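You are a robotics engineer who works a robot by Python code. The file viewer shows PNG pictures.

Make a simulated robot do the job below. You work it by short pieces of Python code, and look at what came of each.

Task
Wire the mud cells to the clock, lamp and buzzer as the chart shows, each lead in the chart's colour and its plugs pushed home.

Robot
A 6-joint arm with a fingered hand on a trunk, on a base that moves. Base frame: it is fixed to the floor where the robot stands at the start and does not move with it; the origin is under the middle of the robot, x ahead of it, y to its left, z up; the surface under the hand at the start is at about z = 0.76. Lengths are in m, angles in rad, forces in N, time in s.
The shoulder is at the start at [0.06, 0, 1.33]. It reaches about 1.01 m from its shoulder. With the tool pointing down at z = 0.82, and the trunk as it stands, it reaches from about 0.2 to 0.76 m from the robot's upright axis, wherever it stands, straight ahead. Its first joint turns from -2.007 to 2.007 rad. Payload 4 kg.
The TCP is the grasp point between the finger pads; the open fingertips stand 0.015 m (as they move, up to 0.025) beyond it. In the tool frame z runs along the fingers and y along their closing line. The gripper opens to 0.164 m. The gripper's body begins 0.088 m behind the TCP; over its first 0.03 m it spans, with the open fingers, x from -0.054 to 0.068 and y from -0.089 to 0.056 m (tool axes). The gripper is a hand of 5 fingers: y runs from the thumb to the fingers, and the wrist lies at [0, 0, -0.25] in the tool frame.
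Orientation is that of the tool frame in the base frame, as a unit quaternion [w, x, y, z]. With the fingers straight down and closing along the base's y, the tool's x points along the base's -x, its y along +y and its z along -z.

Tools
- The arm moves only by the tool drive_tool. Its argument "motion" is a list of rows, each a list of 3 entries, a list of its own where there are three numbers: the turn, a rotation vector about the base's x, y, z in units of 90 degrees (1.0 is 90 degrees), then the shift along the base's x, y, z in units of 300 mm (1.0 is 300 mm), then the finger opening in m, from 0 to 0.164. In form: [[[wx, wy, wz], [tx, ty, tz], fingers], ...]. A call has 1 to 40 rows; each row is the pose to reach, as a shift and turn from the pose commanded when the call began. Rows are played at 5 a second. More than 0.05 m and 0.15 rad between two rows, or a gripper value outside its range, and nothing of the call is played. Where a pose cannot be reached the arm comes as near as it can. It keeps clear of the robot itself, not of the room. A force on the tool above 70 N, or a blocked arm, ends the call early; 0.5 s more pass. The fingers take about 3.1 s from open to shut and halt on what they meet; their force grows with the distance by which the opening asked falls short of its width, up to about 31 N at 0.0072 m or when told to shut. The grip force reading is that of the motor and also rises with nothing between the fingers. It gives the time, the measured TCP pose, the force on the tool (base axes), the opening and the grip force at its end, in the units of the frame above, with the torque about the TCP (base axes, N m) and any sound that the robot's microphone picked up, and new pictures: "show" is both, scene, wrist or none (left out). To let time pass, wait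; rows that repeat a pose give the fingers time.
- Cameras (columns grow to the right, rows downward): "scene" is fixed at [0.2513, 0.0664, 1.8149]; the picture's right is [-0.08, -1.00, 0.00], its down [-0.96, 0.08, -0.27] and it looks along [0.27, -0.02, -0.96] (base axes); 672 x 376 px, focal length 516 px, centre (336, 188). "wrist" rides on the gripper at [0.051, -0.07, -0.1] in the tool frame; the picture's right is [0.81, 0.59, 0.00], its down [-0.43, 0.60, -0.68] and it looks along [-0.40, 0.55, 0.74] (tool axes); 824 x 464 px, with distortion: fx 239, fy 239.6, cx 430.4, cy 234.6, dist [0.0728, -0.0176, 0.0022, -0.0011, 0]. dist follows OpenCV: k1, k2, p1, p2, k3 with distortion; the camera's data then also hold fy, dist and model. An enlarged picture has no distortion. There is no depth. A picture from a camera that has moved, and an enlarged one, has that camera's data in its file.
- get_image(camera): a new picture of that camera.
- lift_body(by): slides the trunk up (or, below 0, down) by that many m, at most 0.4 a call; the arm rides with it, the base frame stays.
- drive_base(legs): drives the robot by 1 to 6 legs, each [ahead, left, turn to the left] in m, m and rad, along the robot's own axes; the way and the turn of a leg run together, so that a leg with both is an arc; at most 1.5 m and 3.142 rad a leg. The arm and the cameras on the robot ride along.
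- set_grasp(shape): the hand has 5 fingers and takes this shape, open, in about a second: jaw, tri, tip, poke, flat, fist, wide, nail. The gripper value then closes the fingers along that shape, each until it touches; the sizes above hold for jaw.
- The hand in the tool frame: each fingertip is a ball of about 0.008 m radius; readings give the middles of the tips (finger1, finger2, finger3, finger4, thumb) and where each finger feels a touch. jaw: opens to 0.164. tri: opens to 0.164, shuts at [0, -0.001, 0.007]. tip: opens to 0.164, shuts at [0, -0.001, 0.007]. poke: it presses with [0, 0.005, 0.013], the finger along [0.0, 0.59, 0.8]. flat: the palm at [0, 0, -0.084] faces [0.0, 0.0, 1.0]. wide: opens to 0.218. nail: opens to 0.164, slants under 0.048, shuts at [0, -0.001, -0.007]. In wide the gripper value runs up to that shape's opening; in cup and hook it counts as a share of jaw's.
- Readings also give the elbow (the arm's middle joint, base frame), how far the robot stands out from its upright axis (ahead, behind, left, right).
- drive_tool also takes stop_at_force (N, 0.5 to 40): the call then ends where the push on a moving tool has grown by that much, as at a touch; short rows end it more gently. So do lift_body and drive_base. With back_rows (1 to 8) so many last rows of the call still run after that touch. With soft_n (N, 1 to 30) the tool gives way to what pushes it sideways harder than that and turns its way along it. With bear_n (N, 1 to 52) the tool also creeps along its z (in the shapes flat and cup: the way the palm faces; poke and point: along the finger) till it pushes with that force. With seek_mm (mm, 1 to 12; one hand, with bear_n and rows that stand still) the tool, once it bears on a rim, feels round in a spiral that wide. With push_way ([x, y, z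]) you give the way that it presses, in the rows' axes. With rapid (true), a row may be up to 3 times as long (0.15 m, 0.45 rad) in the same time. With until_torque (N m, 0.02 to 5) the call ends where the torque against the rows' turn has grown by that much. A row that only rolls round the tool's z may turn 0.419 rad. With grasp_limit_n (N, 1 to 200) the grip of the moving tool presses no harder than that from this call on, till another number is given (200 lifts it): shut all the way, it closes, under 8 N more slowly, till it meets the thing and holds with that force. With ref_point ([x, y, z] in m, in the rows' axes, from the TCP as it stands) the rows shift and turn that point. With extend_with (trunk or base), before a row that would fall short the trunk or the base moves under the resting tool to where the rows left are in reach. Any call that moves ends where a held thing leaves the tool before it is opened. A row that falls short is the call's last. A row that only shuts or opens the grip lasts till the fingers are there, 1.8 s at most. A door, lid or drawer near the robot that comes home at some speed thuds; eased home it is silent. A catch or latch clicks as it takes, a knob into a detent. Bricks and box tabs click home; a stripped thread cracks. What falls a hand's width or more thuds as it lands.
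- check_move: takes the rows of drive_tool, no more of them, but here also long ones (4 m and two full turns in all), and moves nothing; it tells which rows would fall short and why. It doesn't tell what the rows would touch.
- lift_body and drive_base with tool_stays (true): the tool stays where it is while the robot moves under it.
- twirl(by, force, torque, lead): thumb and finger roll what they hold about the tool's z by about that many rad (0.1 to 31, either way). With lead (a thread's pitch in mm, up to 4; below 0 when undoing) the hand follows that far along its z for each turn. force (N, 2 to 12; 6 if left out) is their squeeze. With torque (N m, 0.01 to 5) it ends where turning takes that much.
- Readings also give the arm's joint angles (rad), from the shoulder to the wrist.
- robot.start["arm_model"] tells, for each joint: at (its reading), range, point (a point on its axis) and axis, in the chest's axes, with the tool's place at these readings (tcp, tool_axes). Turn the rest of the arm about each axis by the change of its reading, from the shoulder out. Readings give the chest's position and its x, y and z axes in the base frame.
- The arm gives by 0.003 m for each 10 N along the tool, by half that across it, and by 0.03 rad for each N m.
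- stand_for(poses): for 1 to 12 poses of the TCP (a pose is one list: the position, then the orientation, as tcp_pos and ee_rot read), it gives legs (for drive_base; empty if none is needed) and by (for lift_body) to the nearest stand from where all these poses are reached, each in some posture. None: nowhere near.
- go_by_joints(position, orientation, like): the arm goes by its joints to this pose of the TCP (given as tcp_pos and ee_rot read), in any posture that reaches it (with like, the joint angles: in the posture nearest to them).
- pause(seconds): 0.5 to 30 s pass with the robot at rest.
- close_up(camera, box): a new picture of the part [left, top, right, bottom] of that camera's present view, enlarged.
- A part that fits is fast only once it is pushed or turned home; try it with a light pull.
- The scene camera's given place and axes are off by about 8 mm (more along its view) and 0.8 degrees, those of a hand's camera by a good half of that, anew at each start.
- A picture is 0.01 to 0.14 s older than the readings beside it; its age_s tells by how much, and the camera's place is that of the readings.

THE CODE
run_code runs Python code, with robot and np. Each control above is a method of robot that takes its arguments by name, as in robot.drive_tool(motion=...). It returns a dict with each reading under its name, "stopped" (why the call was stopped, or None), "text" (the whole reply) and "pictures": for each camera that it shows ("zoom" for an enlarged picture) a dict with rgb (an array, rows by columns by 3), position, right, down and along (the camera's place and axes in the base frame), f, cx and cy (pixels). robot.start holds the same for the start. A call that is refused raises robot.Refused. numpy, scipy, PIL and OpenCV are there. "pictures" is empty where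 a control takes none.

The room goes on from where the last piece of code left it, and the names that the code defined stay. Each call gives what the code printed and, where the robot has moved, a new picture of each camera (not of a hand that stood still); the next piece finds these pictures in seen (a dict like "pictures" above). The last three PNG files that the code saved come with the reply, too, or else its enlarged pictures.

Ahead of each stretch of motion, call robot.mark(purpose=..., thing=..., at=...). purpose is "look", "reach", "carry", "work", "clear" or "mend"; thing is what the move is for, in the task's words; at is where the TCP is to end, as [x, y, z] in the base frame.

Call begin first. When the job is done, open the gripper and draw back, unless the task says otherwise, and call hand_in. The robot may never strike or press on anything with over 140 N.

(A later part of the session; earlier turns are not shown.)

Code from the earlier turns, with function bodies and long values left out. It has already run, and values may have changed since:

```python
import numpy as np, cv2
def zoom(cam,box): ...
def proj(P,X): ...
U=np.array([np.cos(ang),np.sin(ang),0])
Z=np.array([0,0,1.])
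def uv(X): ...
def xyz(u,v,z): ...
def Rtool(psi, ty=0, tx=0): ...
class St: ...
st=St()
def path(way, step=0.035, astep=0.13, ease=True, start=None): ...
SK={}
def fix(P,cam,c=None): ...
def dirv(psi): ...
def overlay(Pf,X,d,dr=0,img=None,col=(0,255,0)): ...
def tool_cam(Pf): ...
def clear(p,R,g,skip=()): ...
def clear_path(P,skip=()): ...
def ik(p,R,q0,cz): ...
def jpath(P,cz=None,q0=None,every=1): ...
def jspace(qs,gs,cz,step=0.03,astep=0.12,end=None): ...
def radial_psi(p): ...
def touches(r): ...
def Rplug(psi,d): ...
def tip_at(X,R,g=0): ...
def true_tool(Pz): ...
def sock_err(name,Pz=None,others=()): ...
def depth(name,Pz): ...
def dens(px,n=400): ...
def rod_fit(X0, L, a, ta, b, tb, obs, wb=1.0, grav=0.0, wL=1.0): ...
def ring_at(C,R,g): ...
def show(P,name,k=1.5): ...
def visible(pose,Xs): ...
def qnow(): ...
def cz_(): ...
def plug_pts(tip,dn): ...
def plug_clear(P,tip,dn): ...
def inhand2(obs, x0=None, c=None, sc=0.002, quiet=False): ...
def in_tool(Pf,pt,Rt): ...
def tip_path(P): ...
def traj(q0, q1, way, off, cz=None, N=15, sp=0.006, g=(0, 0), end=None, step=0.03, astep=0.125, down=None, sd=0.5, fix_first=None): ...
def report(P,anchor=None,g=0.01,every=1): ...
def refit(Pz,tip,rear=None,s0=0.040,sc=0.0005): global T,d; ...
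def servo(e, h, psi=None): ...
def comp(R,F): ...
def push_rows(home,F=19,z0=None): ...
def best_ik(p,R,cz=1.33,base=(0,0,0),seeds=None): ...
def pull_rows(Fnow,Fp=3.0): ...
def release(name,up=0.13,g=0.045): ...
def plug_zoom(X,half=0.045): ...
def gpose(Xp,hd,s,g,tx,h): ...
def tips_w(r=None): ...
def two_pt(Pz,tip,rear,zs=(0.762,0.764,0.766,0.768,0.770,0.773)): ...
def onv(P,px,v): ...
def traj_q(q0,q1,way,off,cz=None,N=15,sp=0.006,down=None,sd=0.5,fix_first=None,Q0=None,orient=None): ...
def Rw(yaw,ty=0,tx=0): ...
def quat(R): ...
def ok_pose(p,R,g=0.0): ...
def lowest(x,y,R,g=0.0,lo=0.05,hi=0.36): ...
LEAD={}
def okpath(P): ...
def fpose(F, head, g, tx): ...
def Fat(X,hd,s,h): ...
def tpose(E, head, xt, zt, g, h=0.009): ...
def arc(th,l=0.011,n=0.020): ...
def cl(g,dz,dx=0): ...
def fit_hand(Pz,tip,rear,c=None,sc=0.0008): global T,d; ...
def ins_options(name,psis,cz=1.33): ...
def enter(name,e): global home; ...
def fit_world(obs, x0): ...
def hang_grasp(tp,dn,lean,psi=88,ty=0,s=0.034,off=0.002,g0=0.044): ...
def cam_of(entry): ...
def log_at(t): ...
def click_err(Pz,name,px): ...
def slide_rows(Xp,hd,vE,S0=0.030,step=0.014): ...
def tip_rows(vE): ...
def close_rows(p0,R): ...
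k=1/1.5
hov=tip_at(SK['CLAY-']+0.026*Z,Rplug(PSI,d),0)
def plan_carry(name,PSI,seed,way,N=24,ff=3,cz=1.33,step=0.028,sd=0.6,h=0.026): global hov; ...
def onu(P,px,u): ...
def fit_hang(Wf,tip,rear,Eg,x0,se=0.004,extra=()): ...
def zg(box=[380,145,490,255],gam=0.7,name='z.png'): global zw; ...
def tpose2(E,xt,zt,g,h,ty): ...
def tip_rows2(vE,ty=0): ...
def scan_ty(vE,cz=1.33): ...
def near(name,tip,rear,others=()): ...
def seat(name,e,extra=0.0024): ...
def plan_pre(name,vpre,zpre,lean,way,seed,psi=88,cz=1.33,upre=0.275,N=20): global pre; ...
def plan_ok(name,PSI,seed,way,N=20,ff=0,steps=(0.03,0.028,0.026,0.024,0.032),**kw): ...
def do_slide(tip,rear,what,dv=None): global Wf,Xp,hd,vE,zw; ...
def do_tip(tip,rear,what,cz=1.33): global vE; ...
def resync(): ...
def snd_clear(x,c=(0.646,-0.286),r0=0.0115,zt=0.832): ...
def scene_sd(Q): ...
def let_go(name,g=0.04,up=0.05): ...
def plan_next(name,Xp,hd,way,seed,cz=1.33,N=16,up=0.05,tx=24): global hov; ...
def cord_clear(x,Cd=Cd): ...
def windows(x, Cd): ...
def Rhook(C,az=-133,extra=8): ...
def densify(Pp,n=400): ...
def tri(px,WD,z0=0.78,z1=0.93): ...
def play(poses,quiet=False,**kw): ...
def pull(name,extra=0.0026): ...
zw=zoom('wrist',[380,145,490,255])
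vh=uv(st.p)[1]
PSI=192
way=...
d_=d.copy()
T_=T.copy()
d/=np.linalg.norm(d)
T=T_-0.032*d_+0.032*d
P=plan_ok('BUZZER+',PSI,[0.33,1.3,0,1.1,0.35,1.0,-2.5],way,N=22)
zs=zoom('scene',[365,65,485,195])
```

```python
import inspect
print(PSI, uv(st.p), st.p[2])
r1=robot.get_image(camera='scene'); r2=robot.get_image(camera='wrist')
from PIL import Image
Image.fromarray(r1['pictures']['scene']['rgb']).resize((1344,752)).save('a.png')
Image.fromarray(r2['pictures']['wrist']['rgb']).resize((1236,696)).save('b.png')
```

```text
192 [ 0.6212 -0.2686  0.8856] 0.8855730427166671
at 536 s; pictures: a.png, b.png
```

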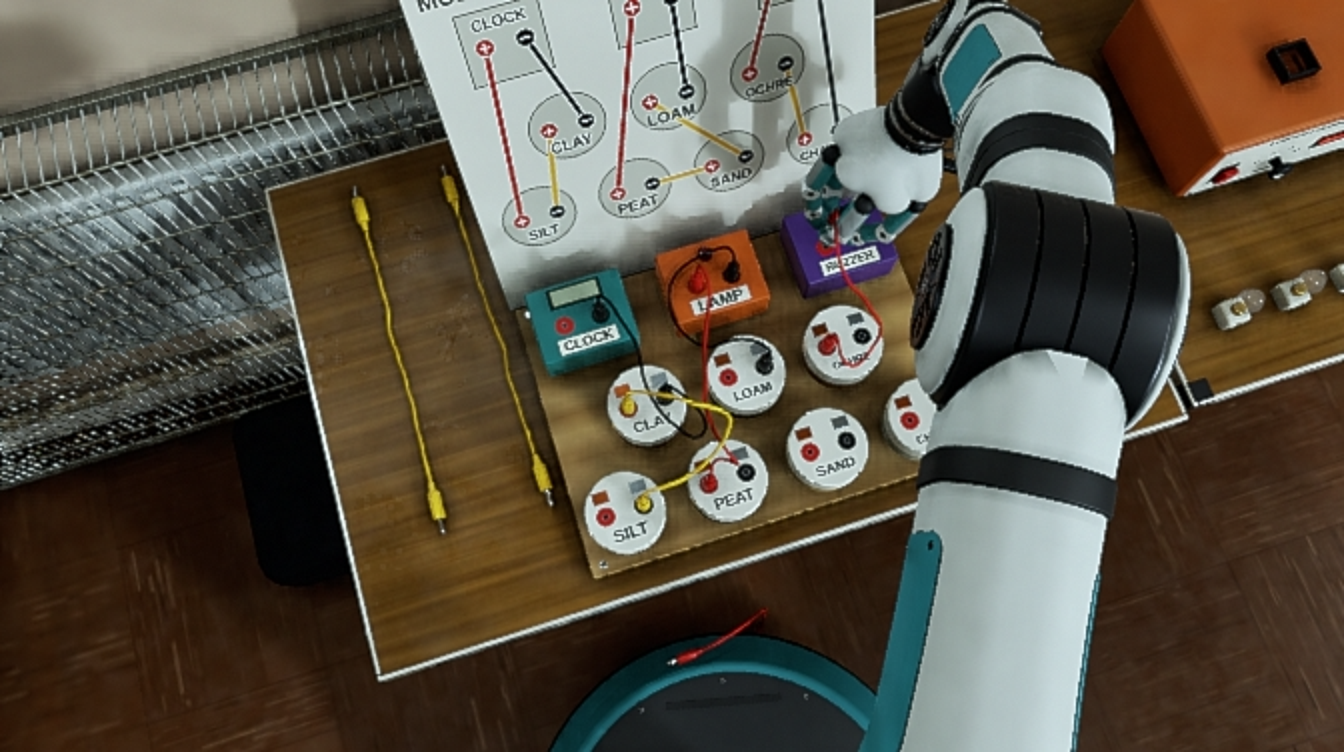

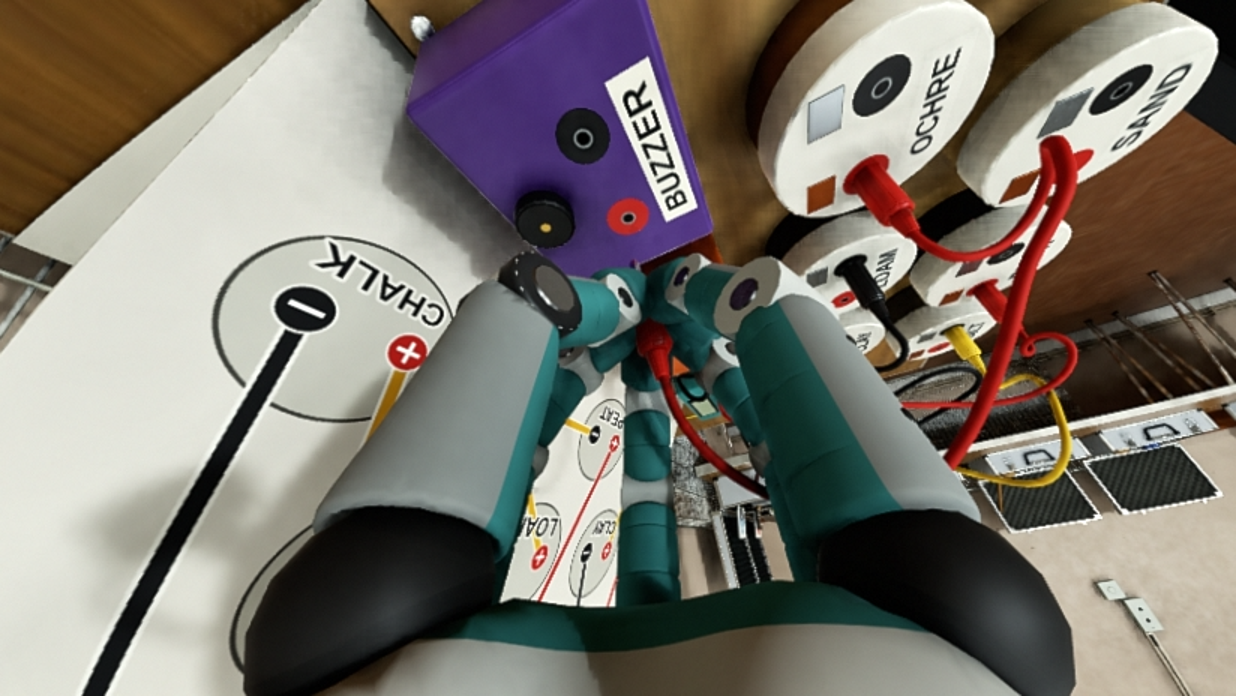

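```python
robot.mark(purpose='carry',thing='red lead plug into BUZZER +',at=[float(a) for a in SK['BUZZER+']+0.02*Z])
near('BUZZER+',(541,140),(660,607),['BUZZER-'])
```

```text
T [ 0.001  -0.0109  0.0363] d [ 0.012 -0.351  0.936] tilt 20.6 sd [0.0003 0.0003 0.0007 0.0089 0.0145] cost 0.2
 s of fingers [0.0313, 0.0351, 0.0354, 0.032, 0.0277] world dir [ 0.02 -0.01 -1.  ]
BUZZER+ d(uv) mm [-0.9 -0.5] R 9.44 q 1.0 | BUZZER- d(uv) mm [-0.9 -0.7] R 9.45 q 1.0 | 
tip - socket mm [ 1.93  0.87 24.59] seen dir [ 0.0232 -0.0003 -0.9997]
(0.0239, 'BUZZERtop', 'f5.0')
t 537.1 uvz [ 0.6207 -0.2689  0.8642] err mm [ 0.7  0.6 -1.8] deg [ 0.25  0.08 -0.07] F [-0.8, -0.3, -0.3] T [0.02, -0.01, -0.02] gap 0.0084 grip 15.4 stopped None
  q [0.312, 1.382, 0.0, 0.967, 0.316, 1.054, -2.512] chest [0.003, -0.0002, 1.3292]
   fingertips: [[0.0101, -0.0041, 0.0053], [0.0071, 0.0084, 0.006], [-0.0071, 0.0078, 0.0056], [-0.01, -0.0026, 0.0054], [0.0, -0.0104, 0.0069]]
   touch: [[0.006, -0.0015, 0.0064], [0.0054, 0.0057, 0.0049], [-0.0039, 0.0058, 0.0051], [-0.0054, -0.0017, 0.0056], [-0.0013, -0.0066, 0.0081]]
   joints allow a turn about the tool's z of: [5.411, -0.349]
at 537 s; pictures: scene, wrist, z.png
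```

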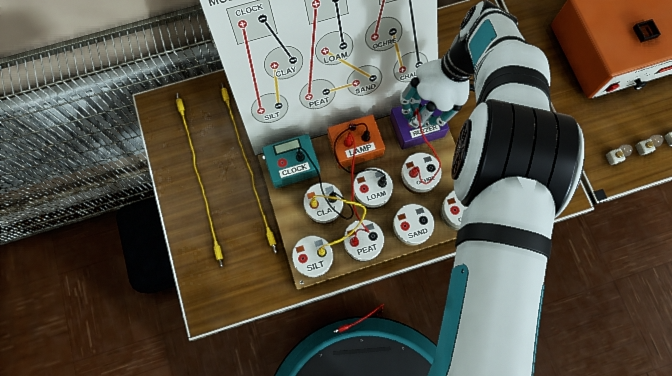

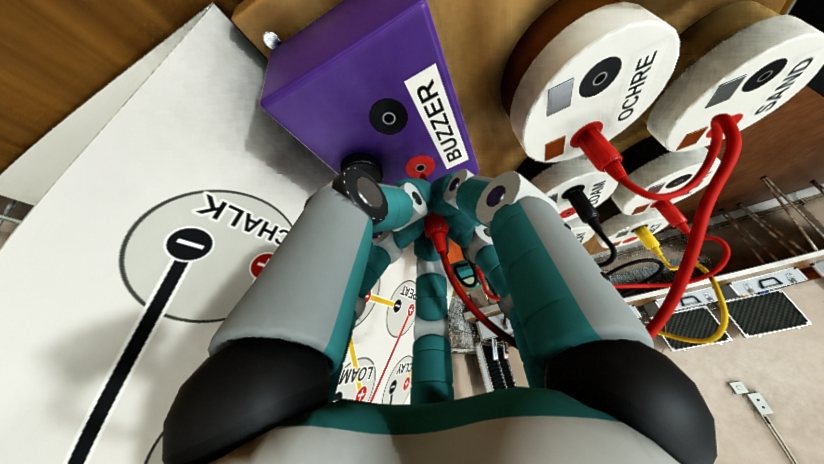

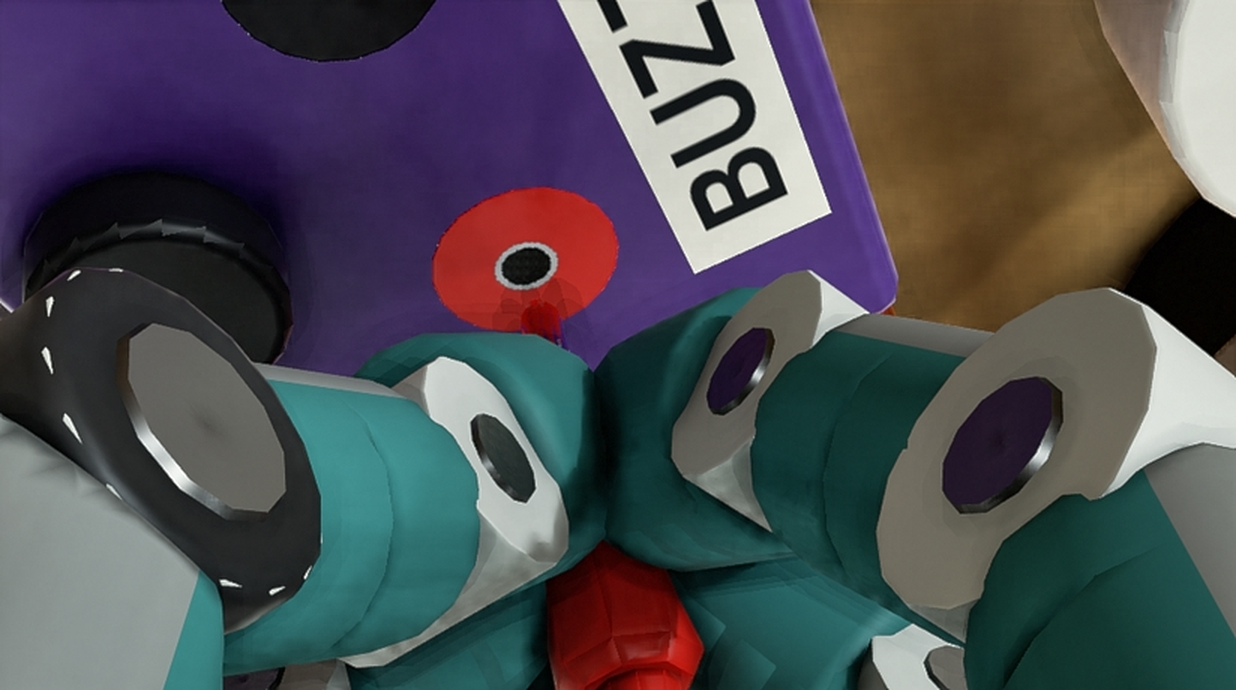

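```python
Pt=tool_cam(zw)
print('pred tip',proj(Pt,T)/k,'pin 4mm',proj(Pt,T-0.004*d)/k,'rear',proj(Pt,T-0.055*d)/k)
a=zw['rgb'];Image.fromarray(a[130:270,280:440]).resize((960,840),Image.LANCZOS).save('c.png')
```

```text
pred tip [536.8547 301.4858] pin 4mm [544.377 331.092] rear [661.6719 792.7376]
at 537 s; pictures: c.png
```

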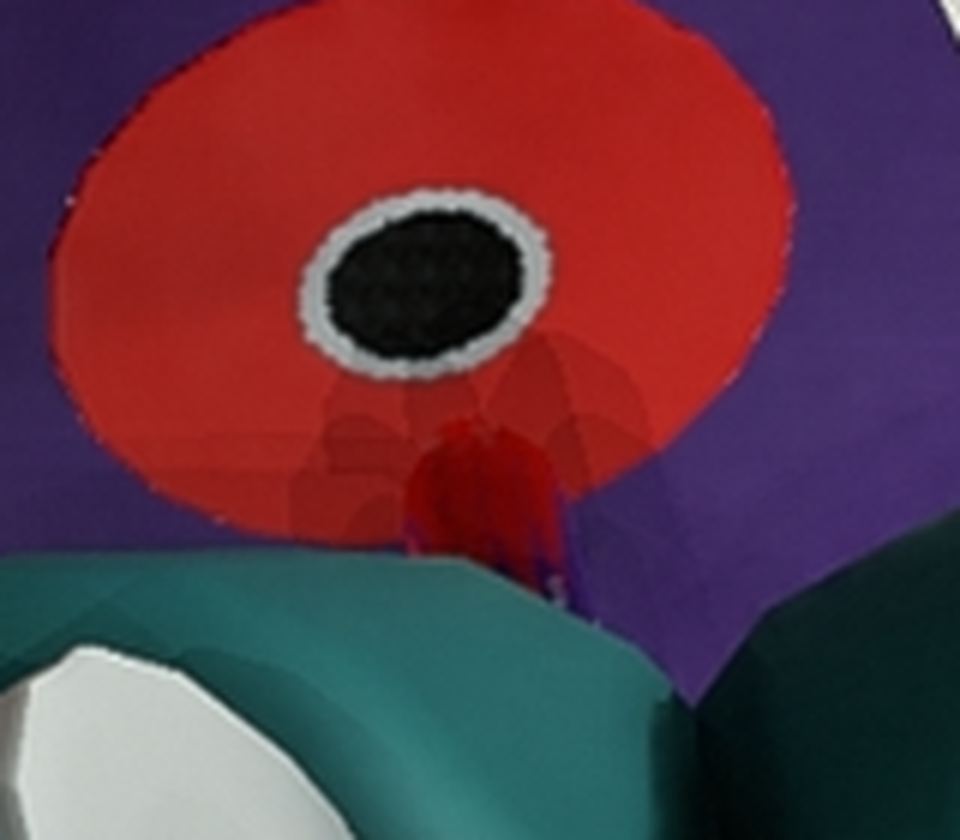

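```python
refit(zw,(538*k,301.5*k),s0=0.034)
e=click_err(zw,'BUZZER+',(526.5*k,266*k))
ok=seat('BUZZER+',e,0.0022);print(ok)
zg([340,90,560,300],gam=0.9)
```

```text
T [ 0.0011 -0.0108  0.0363] d [ 0.014 -0.349  0.937] tilt 20.5 moved mm [0.1 0.1 0. ] cost 0.0
tip - socket mm [-0.22  0.95  4.06] socket vs map [-1.5 -0.6  0. ]
t 538.9 uvz [ 0.6207 -0.2712  0.8509] err mm [ 1.  -0.7  1. ] deg [ 0.25  0.08 -0.07] F [-0.8, -0.1, 3.2] T [0.03, 0.0, -0.01] gap 0.0084 grip 14.7 stopped None
  q [0.312, 1.428, 0.0, 0.92, 0.314, 1.058, -2.512] chest [0.0028, -0.0002, 1.3292]
   fingertips: [[0.0101, -0.0041, 0.0053], [0.0071, 0.0084, 0.006], [-0.0075, 0.009, 0.0053], [-0.01, -0.0026, 0.0054], [0.0, -0.0104, 0.0069]]
   touch: [[0.006, -0.0019, 0.0064], [0.0044, 0.0064, 0.0053], [-0.0039, 0.0055, 0.0046], [-0.0055, -0.0022, 0.0062], [-0.0013, -0.0064, 0.0075]]
   joints allow a turn about the tool's z of: [5.411, -0.349]
left to home mm 6.0
t 540.1 uvz [ 0.6209 -0.2698  0.8417] err mm [ 1.3 -0.1  3.2] deg [ 0.18 -0.07  0.05] F [0.0, -1.4, 10.0] T [0.0, 0.02, 0.01] gap 0.0088 grip 22.0 stopped None
  q [0.312, 1.452, 0.0, 0.895, 0.314, 1.056, -2.51] chest [0.0019, 0.0011, 1.3298]
   fingertips: [[0.0101, -0.0041, 0.0053], [0.0071, 0.0084, 0.006], [-0.0075, 0.009, 0.0053], [-0.0096, -0.0031, 0.0052], [0.0001, -0.0099, 0.005]]
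   touch: [[0.0055, -0.0013, 0.0061], [0.0046, 0.0061, 0.0042], [-0.0038, 0.0059, 0.0047], [-0.0051, -0.0021, 0.0065], [-0.0002, -0.0066, 0.0066]]
   joints allow a turn about the tool's z of: [5.411, -0.349]
   heard: snap
snap True
tip - socket (model) mm [ -0.8  -0.8 -17.9]
pull force [1.7, -0.3, -4.5]
tip - socket (model) mm [ -0.8  -0.4 -18.2]
True
at 541 s; pictures: scene, wrist, z.png
```

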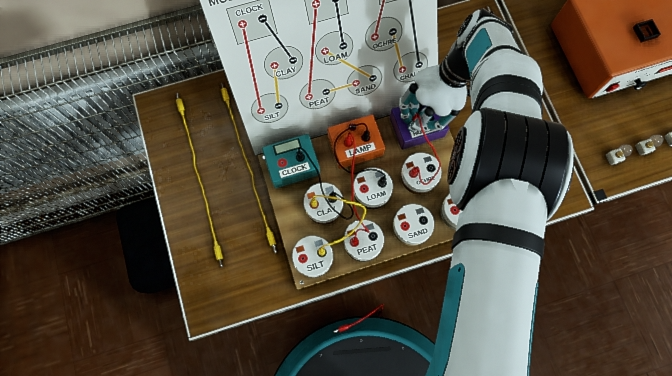

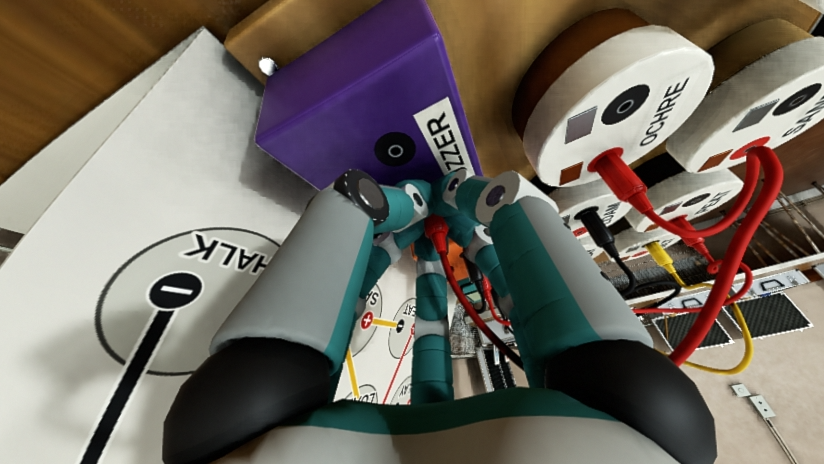

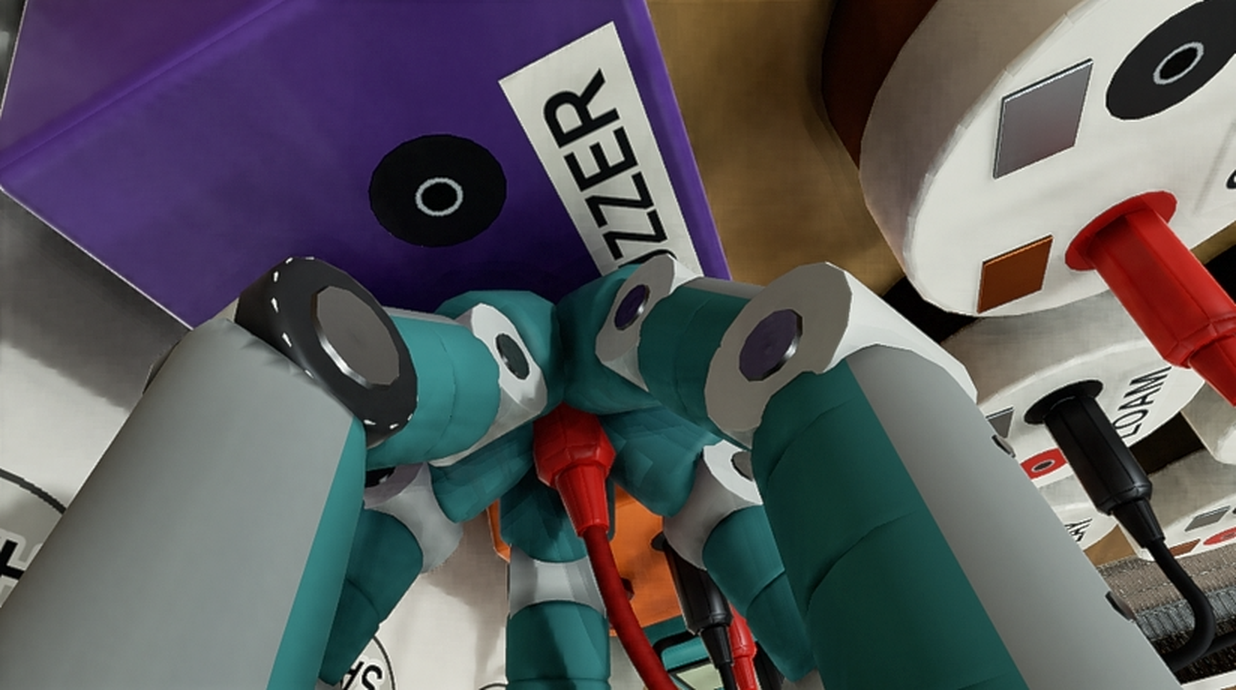

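```python
Xp=LEAD['Y4'][0] if isinstance(LEAD.get('Y4'),tuple) else None
print({k_:v_ for k_,v_ in LEAD.items()})
L=let_go('BUZZER+',up=0.06)
for x in L: print(uv(x[0]).round(4),x[2],clear(*x))
```

```text
{'Y1': (array([0.3087, 0.338 , 0.766 ]), np.float64(178.22120520004148)), 'R1': (array([0.387 , 0.3264, 0.766 ]), np.float64(177.7346737805124)), 'Y2': (array([0.4088, 0.2888, 0.766 ]), np.float64(180.3199591564534)), 'R2': (array([0.425 , 0.2442, 0.766 ]), np.float64(178.87708911184106)), 'R3': (array([0.3551, 0.2077, 0.766 ]), np.float64(178.4415308342184)), 'Y3': (array([0.429 , 0.1807, 0.766 ]), np.float64(-179.96046882679073)), 'K1': (array([ 0.4827, -0.3069,  0.766 ]), np.float64(-179.9266238613077)), 'K2': (array([ 0.4919, -0.3654,  0.766 ]), np.float64(178.9399070419855)), 'Y4': (array([ 0.4891, -0.4065,  0.766 ]), np.float64(178.91420520075795)), 'K3': (array([ 0.5708, -0.425 ,  0.766 ]), np.float64(178.0446705291898))}
[ 0.6198 -0.2701  0.8453] 0.022 (0.0009, 'plugBUZZER+', 'f3.0')
[ 0.6198 -0.2701  0.8533] 0.032 (0.0062, 'plugBUZZER+', 'f3.0')
[ 0.6199 -0.2711  0.8741] 0.04 (0.0134, 'plugBUZZER+', 'f3.0')
[ 0.6202 -0.2729  0.9128] 0.04 (0.0302, 'plugBUZZER+', 'f5.0')
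at 541 s; pictures: none, as the robot has not moved
```

```python
robot.mark(purpose='clear',thing='red lead plug in BUZZER +',at=[float(a) for a in L[-1][0]])
r=play(L[:1],quiet=True)
r=play(L[1:],stop_at_force=4)
```

```text
t 546.0 uvz [ 0.6212 -0.2723  0.9127] err mm [ 0.8  0.7 -0.1] deg [ 0.03  0.04 -0.07] F [0.3, -1.1, -0.2] T [-0.03, 0.0, 0.0] gap 0.0396 grip 0.0 stopped None
  q [0.316, 1.274, 0.0, 1.047, 0.309, 1.08, -2.503] chest [0.003, 0.0, 1.3288]
   fingertips: [[0.0268, -0.008, 0.0075], [0.0176, 0.023, 0.0076], [-0.0165, 0.0218, 0.007], [-0.0261, -0.0086, 0.0074], [-0.0009, -0.0288, 0.007]]
   joints allow a turn about the tool's z of: [5.411, -0.524]
at 546 s; pictures: scene, wrist
```

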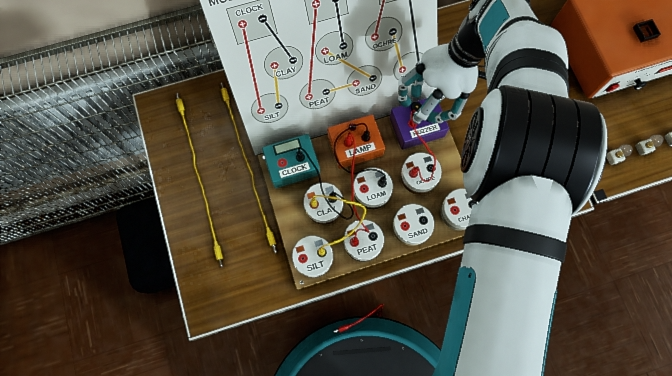

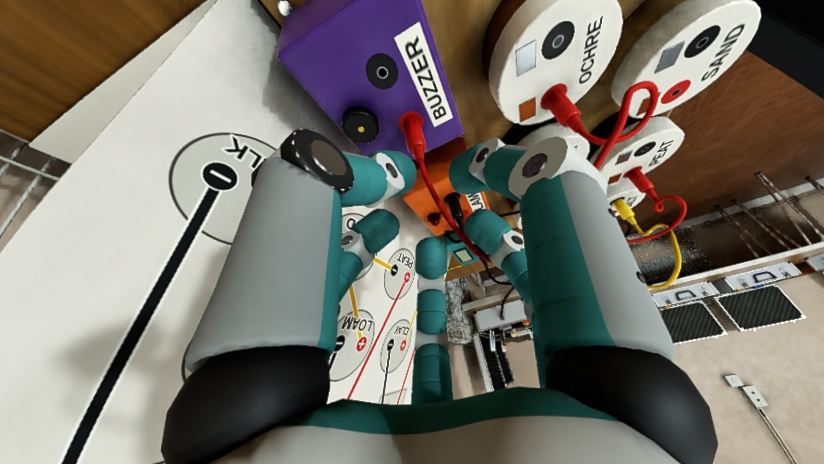

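```python
p0,R0=st.p.copy(),st.R.copy()
P=[(p0+Z*0.02*i-U*0.002*i,R0,0.04) for i in (1,2,3)]
print([clear(*x) for x in P]);assert okpath(P)
robot.mark(purpose='clear',thing='red lead plug in BUZZER +',at=[float(a) for a in P[-1][0]])
r=play(P,stop_at_force=3)
```

```text
[(0.0467, 'plugBUZZER+', 'f5.0'), (0.0649, 'plugBUZZER+', 'f5.0'), (0.0839, 'plugBUZZER+', 'f5.0')]
t 549.0 uvz [ 0.6164 -0.2729  0.9715] err mm [ 2.1  0.5 -1.3] deg [0.16 0.04 0.07] F [-0.6, -0.5, 0.6] T [0.0, 0.01, 0.01] gap 0.0396 grip 0.0 stopped None
  q [0.319, 1.133, 0.0, 1.155, 0.304, 1.114, -2.496] chest [0.0029, 0.0, 1.3288]
   fingertips: [[0.0268, -0.008, 0.0075], [0.0176, 0.023, 0.0076], [-0.0165, 0.0218, 0.007], [-0.0261, -0.0086, 0.0074], [-0.0009, -0.0288, 0.007]]
   joints allow a turn about the tool's z of: [5.411, -0.524]
at 549 s; pictures: scene, wrist
```

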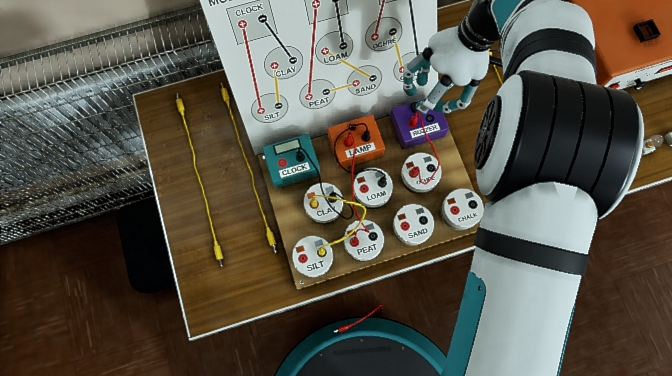

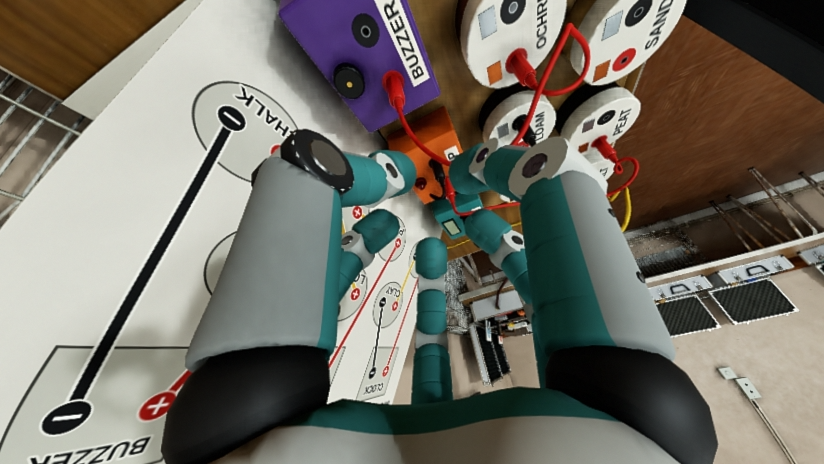

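```python
def plan_hover(Xp,hd,way,seed,cz=1.33,N=16,tx=24,g0=0.04):
    global hov
    hov=fpose(Fat(Xp,hd,0.060,0.03),hd,0.032,tx)
    q1=ik(hov[0],hov[1],np.array(seed,float),cz)[0];q0=ik(st.p,st.R,qnow(),cz)[0];print('hover q',q1.round(2))
    Q=traj_q(q0,q1,list(way)+[hov[0]+0.05*Z],np.zeros(3),cz=cz,N=N)
    for step,ast in ((0.04,0.135),(0.038,0.125),(0.036,0.118),(0.034,0.11)):
        P=jspace(Q,np.linspace(g0,0.032,len(Q)),cz,step=step,astep=ast,end=hov)
        if okpath(P): return P
    print('NO PATH');return P
Xp,hd=LEAD['Y4']
P=plan_hover(Xp,hd,[xyz(0.55,-0.40,0.98)],[0.6,1.6,0,0.7,-0.3,1.1,-0.64],tx=22)
print(len(P));jpath(P,every=2);print(clear_path(P))
print([ (uv(x[0]).round(3).tolist()) for x in P])
```

```text
hover q [ 0.59  1.62  0.    0.67 -0.3   1.14 -0.63]
16
0 [ 0.33  1.14  1.13  0.28  1.13 -2.43] dq 0.07 e 0.0000 margin 0.28 elbow [ 0.34 -0.19  1.44] wrist [ 0.63 -0.37  1.21]
2 [ 0.39  1.16  1.08  0.19  1.17 -2.19] dq 0.12 e 0.0000 margin 0.24 elbow [ 0.33 -0.21  1.44] wrist [ 0.61 -0.41  1.22]
4 [ 0.44  1.18  1.03  0.11  1.21 -1.95] dq 0.12 e 0.0000 margin 0.20 elbow [ 0.33 -0.23  1.43] wrist [ 0.6  -0.44  1.22]
6 [ 0.49  1.21  0.98  0.04  1.24 -1.72] dq 0.12 e 0.0000 margin 0.17 elbow [ 0.32 -0.24  1.42] wrist [ 0.59 -0.47  1.22]
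8 [ 0.53  1.26  0.93 -0.04  1.26 -1.49] dq 0.11 e 0.0000 margin 0.15 elbow [ 0.31 -0.25  1.4 ] wrist [ 0.56 -0.5   1.2 ]
10 [ 0.58  1.34  0.87 -0.12  1.25 -1.26] dq 0.12 e 0.0000 margin 0.16 elbow [ 0.3  -0.27  1.37] wrist [ 0.54 -0.52  1.16]
12 [ 0.61  1.45  0.8  -0.2   1.22 -1.  ] dq 0.13 e 0.0000 margin 0.19 elbow [ 0.3  -0.28  1.33] wrist [ 0.52 -0.53  1.11]
14 [ 0.6   1.58  0.71 -0.28  1.16 -0.71] dq 0.15 e 0.0000 margin 0.25 elbow [ 0.3  -0.27  1.29] wrist [ 0.52 -0.51  1.05]
15 [ 0.59  1.62  0.68 -0.3   1.14 -0.63] dq 0.08 e 0.0000 margin 0.28 elbow [ 0.3  -0.27  1.27] wrist [ 0.52 -0.51  1.04]
max dq 0.15 max e 0.0000 min margin 0.15
min clearance (0.0205, 'table', 'f2.0', 15) of 16 rows
[(0.0906, 'plugBUZZER+', 'f5.0', 0), (0.1, 'plugBUZZER+', 'f4.0', 1), (0.1094, 'plugBUZZER+', 'f3.0', 2), (0.1213, 'plugBUZZER+', 'f3.0', 3), (0.1361, 'plugBUZZER+', 'f3.0', 4), (0.1494, 'BUZZER', 'f3.0', 5), (0.1547, 'BUZZER', 'f3.0', 6), (0.1601, 'BUZZER', 'f3.0', 7), (0.1639, 'CHALK', 'f2.0', 8), (0.1554, 'CHALK', 'f2.0', 9), (0.1394, 'table', 'f3.0', 10), (0.1174, 'table', 'f3.0', 11), (0.0935, 'table', 'f3.0', 12), (0.0676, 'table', 'f3.0', 13), (0.0373, 'table', 'f3.0', 14), (0.0205, 'table', 'f2.0', 15)]
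[[0.609, -0.286, 0.974], [0.598, -0.312, 0.977], [0.587, -0.336, 0.979], [0.575, -0.358, 0.98], [0.563, -0.379, 0.98], [0.551, -0.398, 0.98], [0.537, -0.416, 0.977], [0.521, -0.434, 0.97], [0.502, -0.451, 0.958], [0.483, -0.467, 0.942], [0.464, -0.482, 0.923], [0.448, -0.494, 0.902], [0.435, -0.503, 0.878], [0.43, -0.507, 0.852], [0.43, -0.507, 0.821], [0.43, -0.507, 0.803]]
at 549 s; pictures: scene, wrist
```

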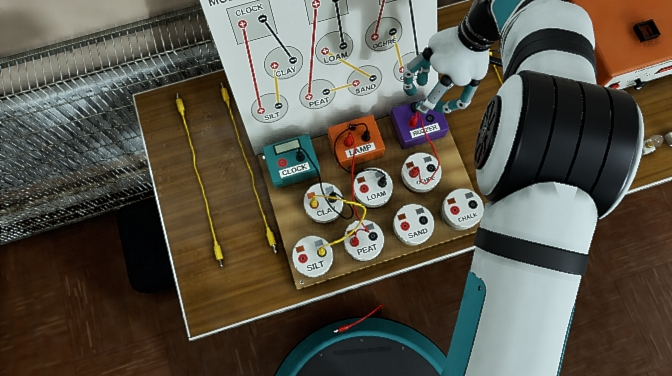

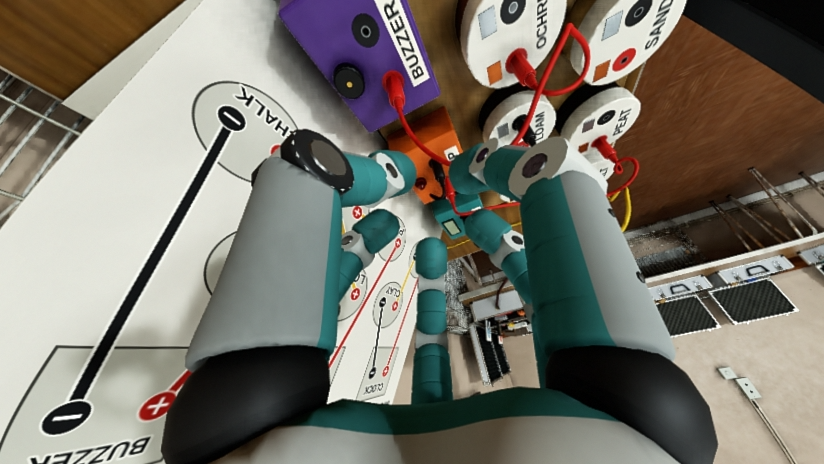

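```python
robot.mark(purpose='reach',thing='yellow lead plug',at=[float(a) for a in P[-1][0]])
r=play(P)
zw=zoom('wrist',[340,110,520,270]);Wf=fix(zw,'wrist');show(overlay(Wf,Xp,dirv(hd)),'o.png',1.5)
```

```text
t 552.6 uvz [ 0.4312 -0.5074  0.8021] err mm [ 1.4 -0.6 -1.2] deg [-0.17 -0.23 -0.09] F [-0.4, 0.2, -0.1] T [0.0, -0.02, -0.03] gap 0.0321 grip 0.0 stopped None
  q [0.59, 1.607, 0.0, 0.698, -0.3, 1.124, -0.627] chest [0.0033, -0.0007, 1.3296]
   fingertips: [[0.0228, -0.0067, 0.0069], [0.0145, 0.0181, 0.007], [-0.014, 0.0207, 0.0076], [-0.0229, -0.008, 0.0072], [-0.0005, -0.0239, 0.0074]]
   joints allow a turn about the tool's z of: [3.491, -2.269]
at 553 s; pictures: scene, wrist, o.png
```

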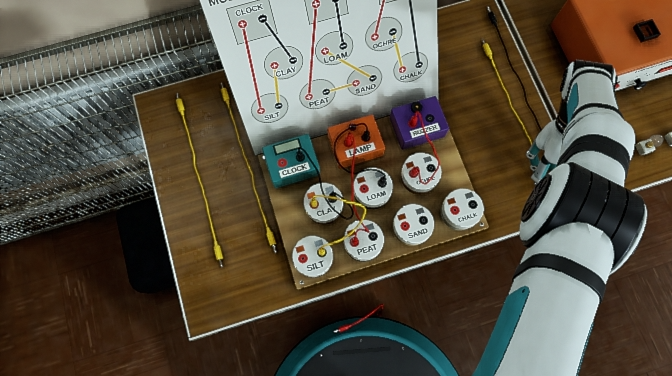

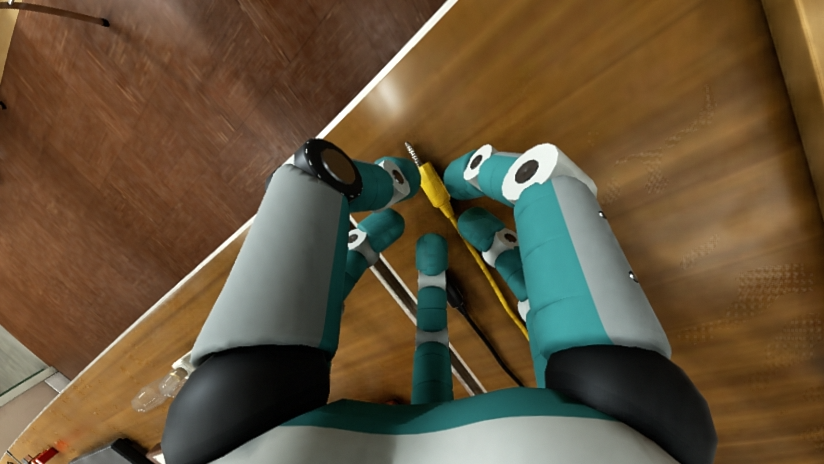

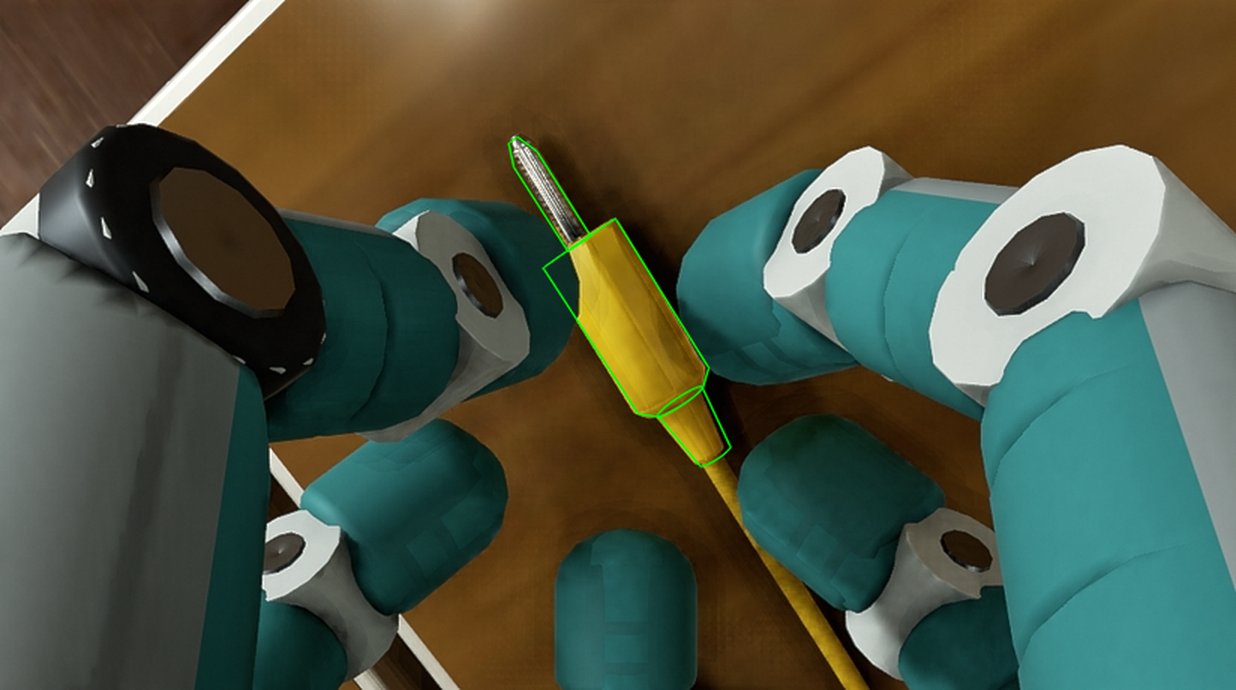

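```python
do_slide((515,137),(715,457),'yellow lead')
```

```text
tip [ 0.3853 -0.5053  0.766 ] heading 178.3 len 0.0554
cmd - pic [0.4 0.8 2. ]
max dq 0.27 max e 0.0018 min margin -0.55
(0.0005, 'table', 'f2.0')
t 557.3 uvz [ 0.3556 -0.5045  0.7816] err mm [-0.4 -0.3  0.4] deg [ 0.29 -0.06 -0.04] F [-0.7, 0.2, 2.3] T [0.02, -0.01, 0.03] gap 0.0201 grip 0.0 stopped None
  q [0.66, 1.532, 0.0, 0.942, -0.396, 0.99, -0.613] chest [0.0026, -0.0007, 1.3287]
   fingertips: [[0.0174, -0.006, 0.0069], [0.0107, 0.0148, 0.0063], [-0.0104, 0.0134, 0.0057], [-0.0169, -0.0047, 0.0059], [-0.0001, -0.018, 0.0067]]
   touch: [-, [0.0051, 0.0149, 0.013], [-0.0043, 0.0152, 0.0135], -, -]
   joints allow a turn about the tool's z of: [3.491, -2.269]
[[ 0.3472 -0.4871  0.7779]
 [ 0.3664 -0.4938  0.7697]
 [ 0.3653 -0.5149  0.7707]
 [ 0.3488 -0.5214  0.7781]
 [ 0.3364 -0.5046  0.7831]]
at 557 s; pictures: scene, wrist, o.png
```

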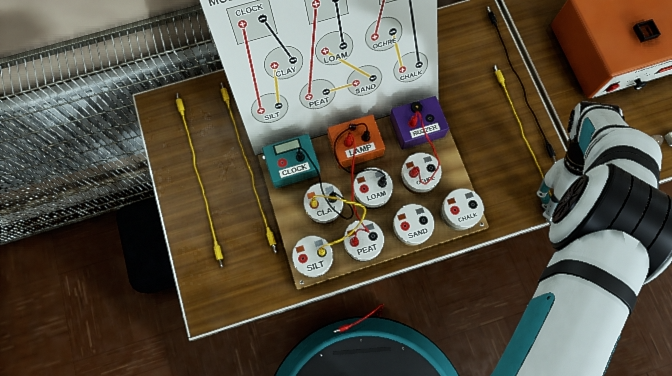

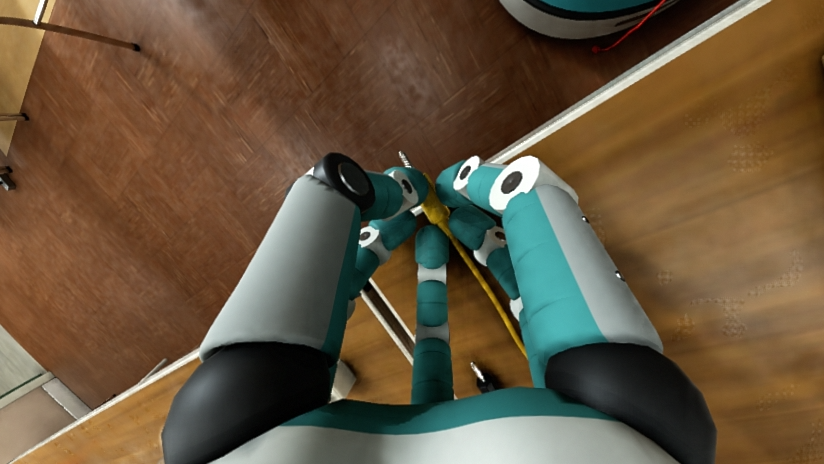

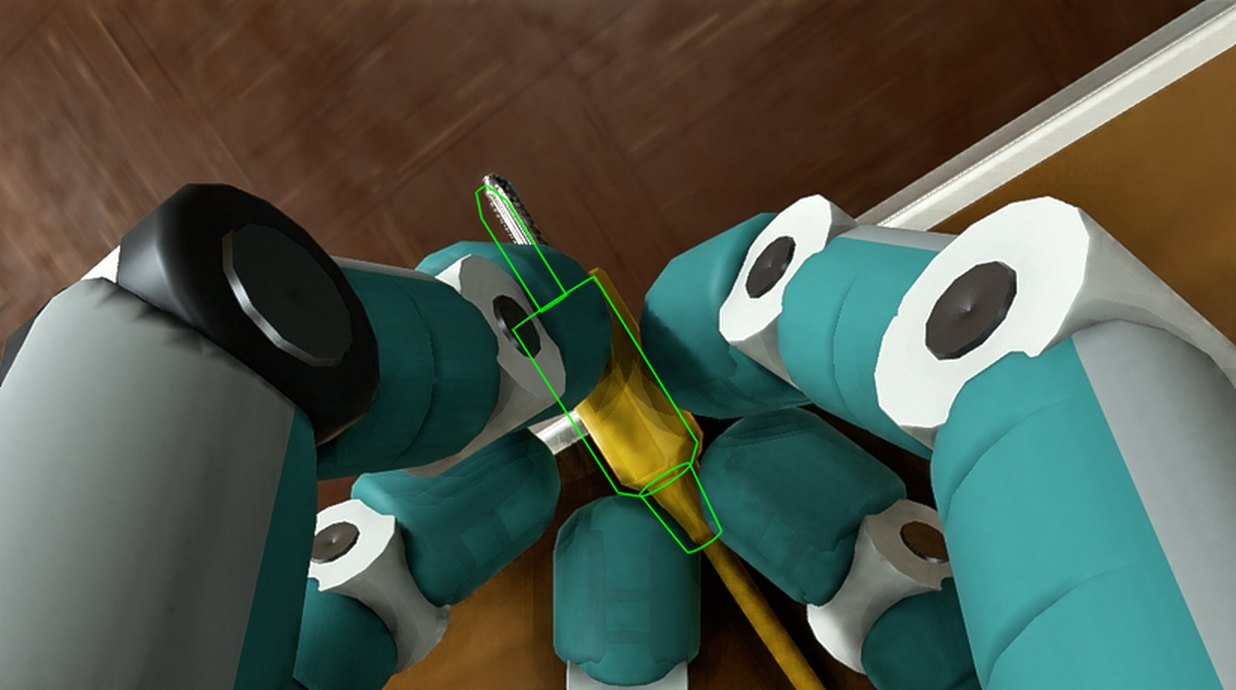

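```python
do_tip((489,176),(704,536),'yellow lead')
```

```text
tip [ 0.3147 -0.5025  0.766 ] heading 178.5 len 0.0552
cmd - pic [ 0.4 -0.3  1. ]
[(np.float64(0.15), np.float64(-0.0)), (np.float64(0.154), np.float64(-0.4)), (np.float64(0.154), np.float64(0.4)), (np.float64(0.158), np.float64(-0.8))]
ty -0.0
t 559.2 uvz [ 0.347  -0.5036  0.7763] err mm [-0.1 -0.4  0.5] deg [ 0.05 -0.21  0.12] F [0.6, -0.4, 2.1] T [0.03, -0.03, -0.01] gap 0.0294 grip 0.1 stopped None
  q [0.812, 1.342, 0.0, 1.337, -0.003, 0.463, -1.035] chest [0.0025, -0.0018, 1.3294]
   fingertips: [[0.021, -0.0073, 0.0074], [0.0127, 0.019, 0.0062], [-0.013, 0.0183, 0.0062], [-0.022, -0.0069, 0.006], [0.0002, -0.0229, 0.006]]
   touch: [-, [0.0135, 0.0158, 0.0145], [-0.012, 0.0162, 0.0145], -, [-0.0006, -0.0184, 0.0129]]
   joints allow a turn about the tool's z of: [4.014, -1.92]
[[ 0.3396 -0.4826  0.7689]
 [ 0.3659 -0.4908  0.7701]
 [ 0.3653 -0.5165  0.7701]
 [ 0.3401 -0.5256  0.7703]
 [ 0.3241 -0.5034  0.7703]]
at 559 s; pictures: scene, wrist, z.png
```

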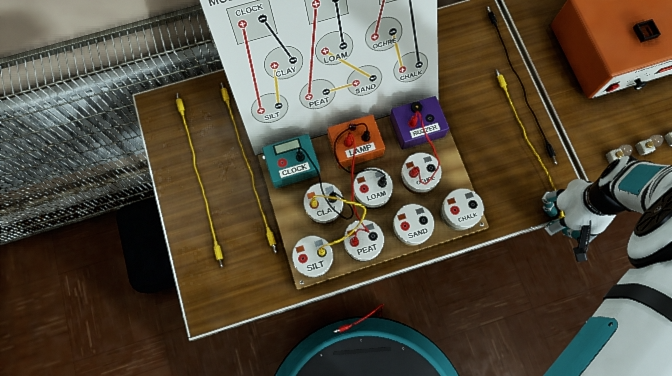

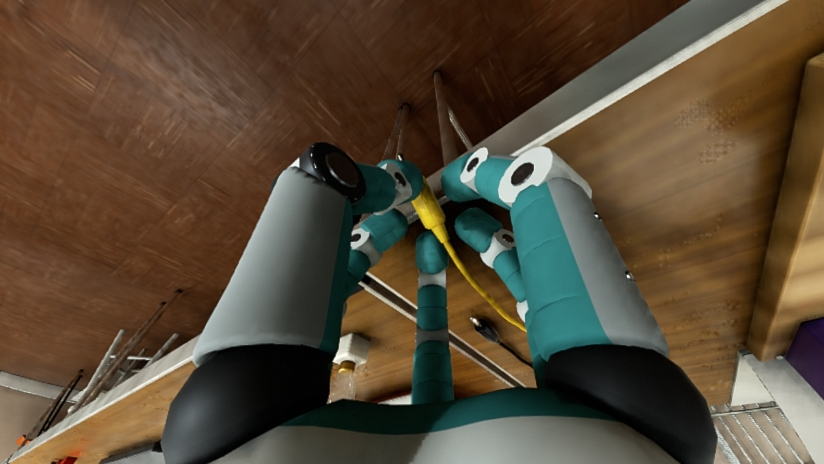

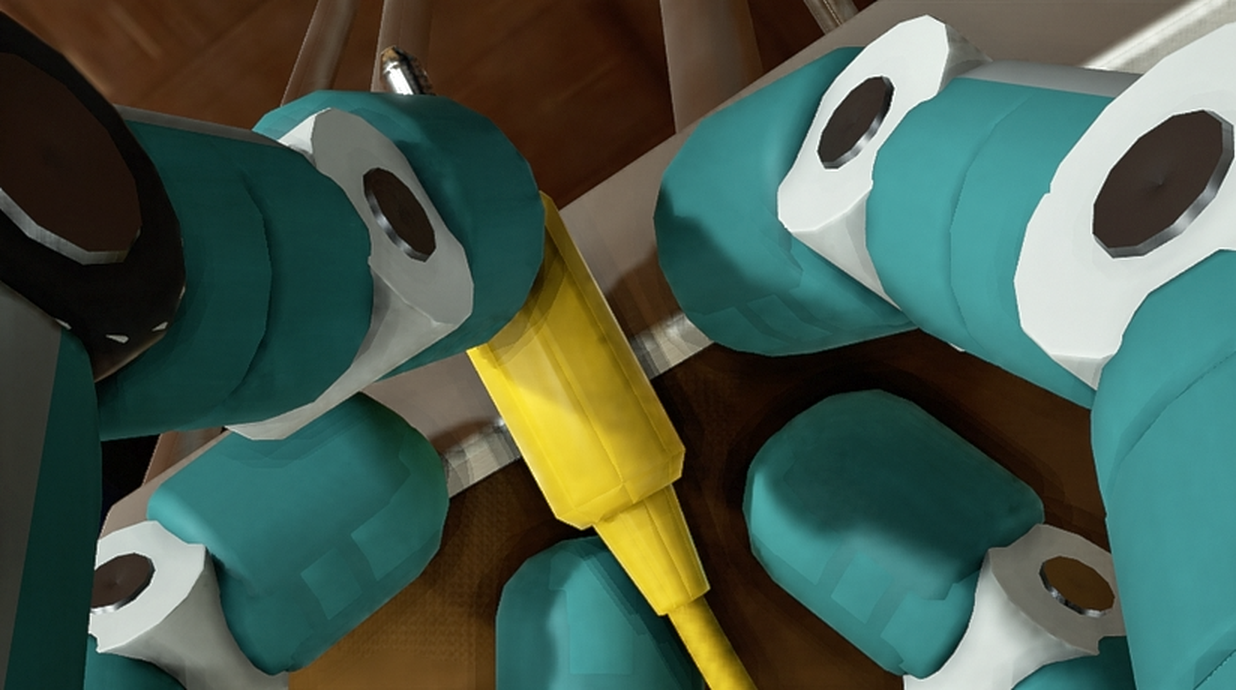

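```python
r=play(close_rows(st.p.copy(),st.R.copy()),grasp_limit_n=15);zg(gam=0.9)
```

```text
t 561.4 uvz [ 0.3397 -0.5033  0.7773] err mm [-1.4 -0.5 -1.5] deg [ 0.03 -0.05  0.12] F [-0.2, 0.4, 0.6] T [0.0, 0.0, -0.01] gap 0.0215 grip 14.8 stopped None
  q [0.82, 1.33, 0.0, 1.358, -0.007, 0.456, -1.042] chest [0.0027, -0.0018, 1.3294]
   fingertips: [[0.0094, -0.0047, 0.0015], [0.0087, 0.009, 0.0035], [-0.0082, 0.0084, 0.0023], [-0.0092, -0.0047, 0.0019], [0.0001, -0.0119, 0.0036]]
   touch: [[0.0057, -0.002, 0.0036], [0.0041, 0.0066, 0.0031], [-0.0043, 0.0044, 0.0039], [-0.0061, -0.0017, 0.004], [0.0, -0.0068, 0.0035]]
   joints allow a turn about the tool's z of: [4.014, -1.92]
at 561 s; pictures: scene, wrist, z.png
```

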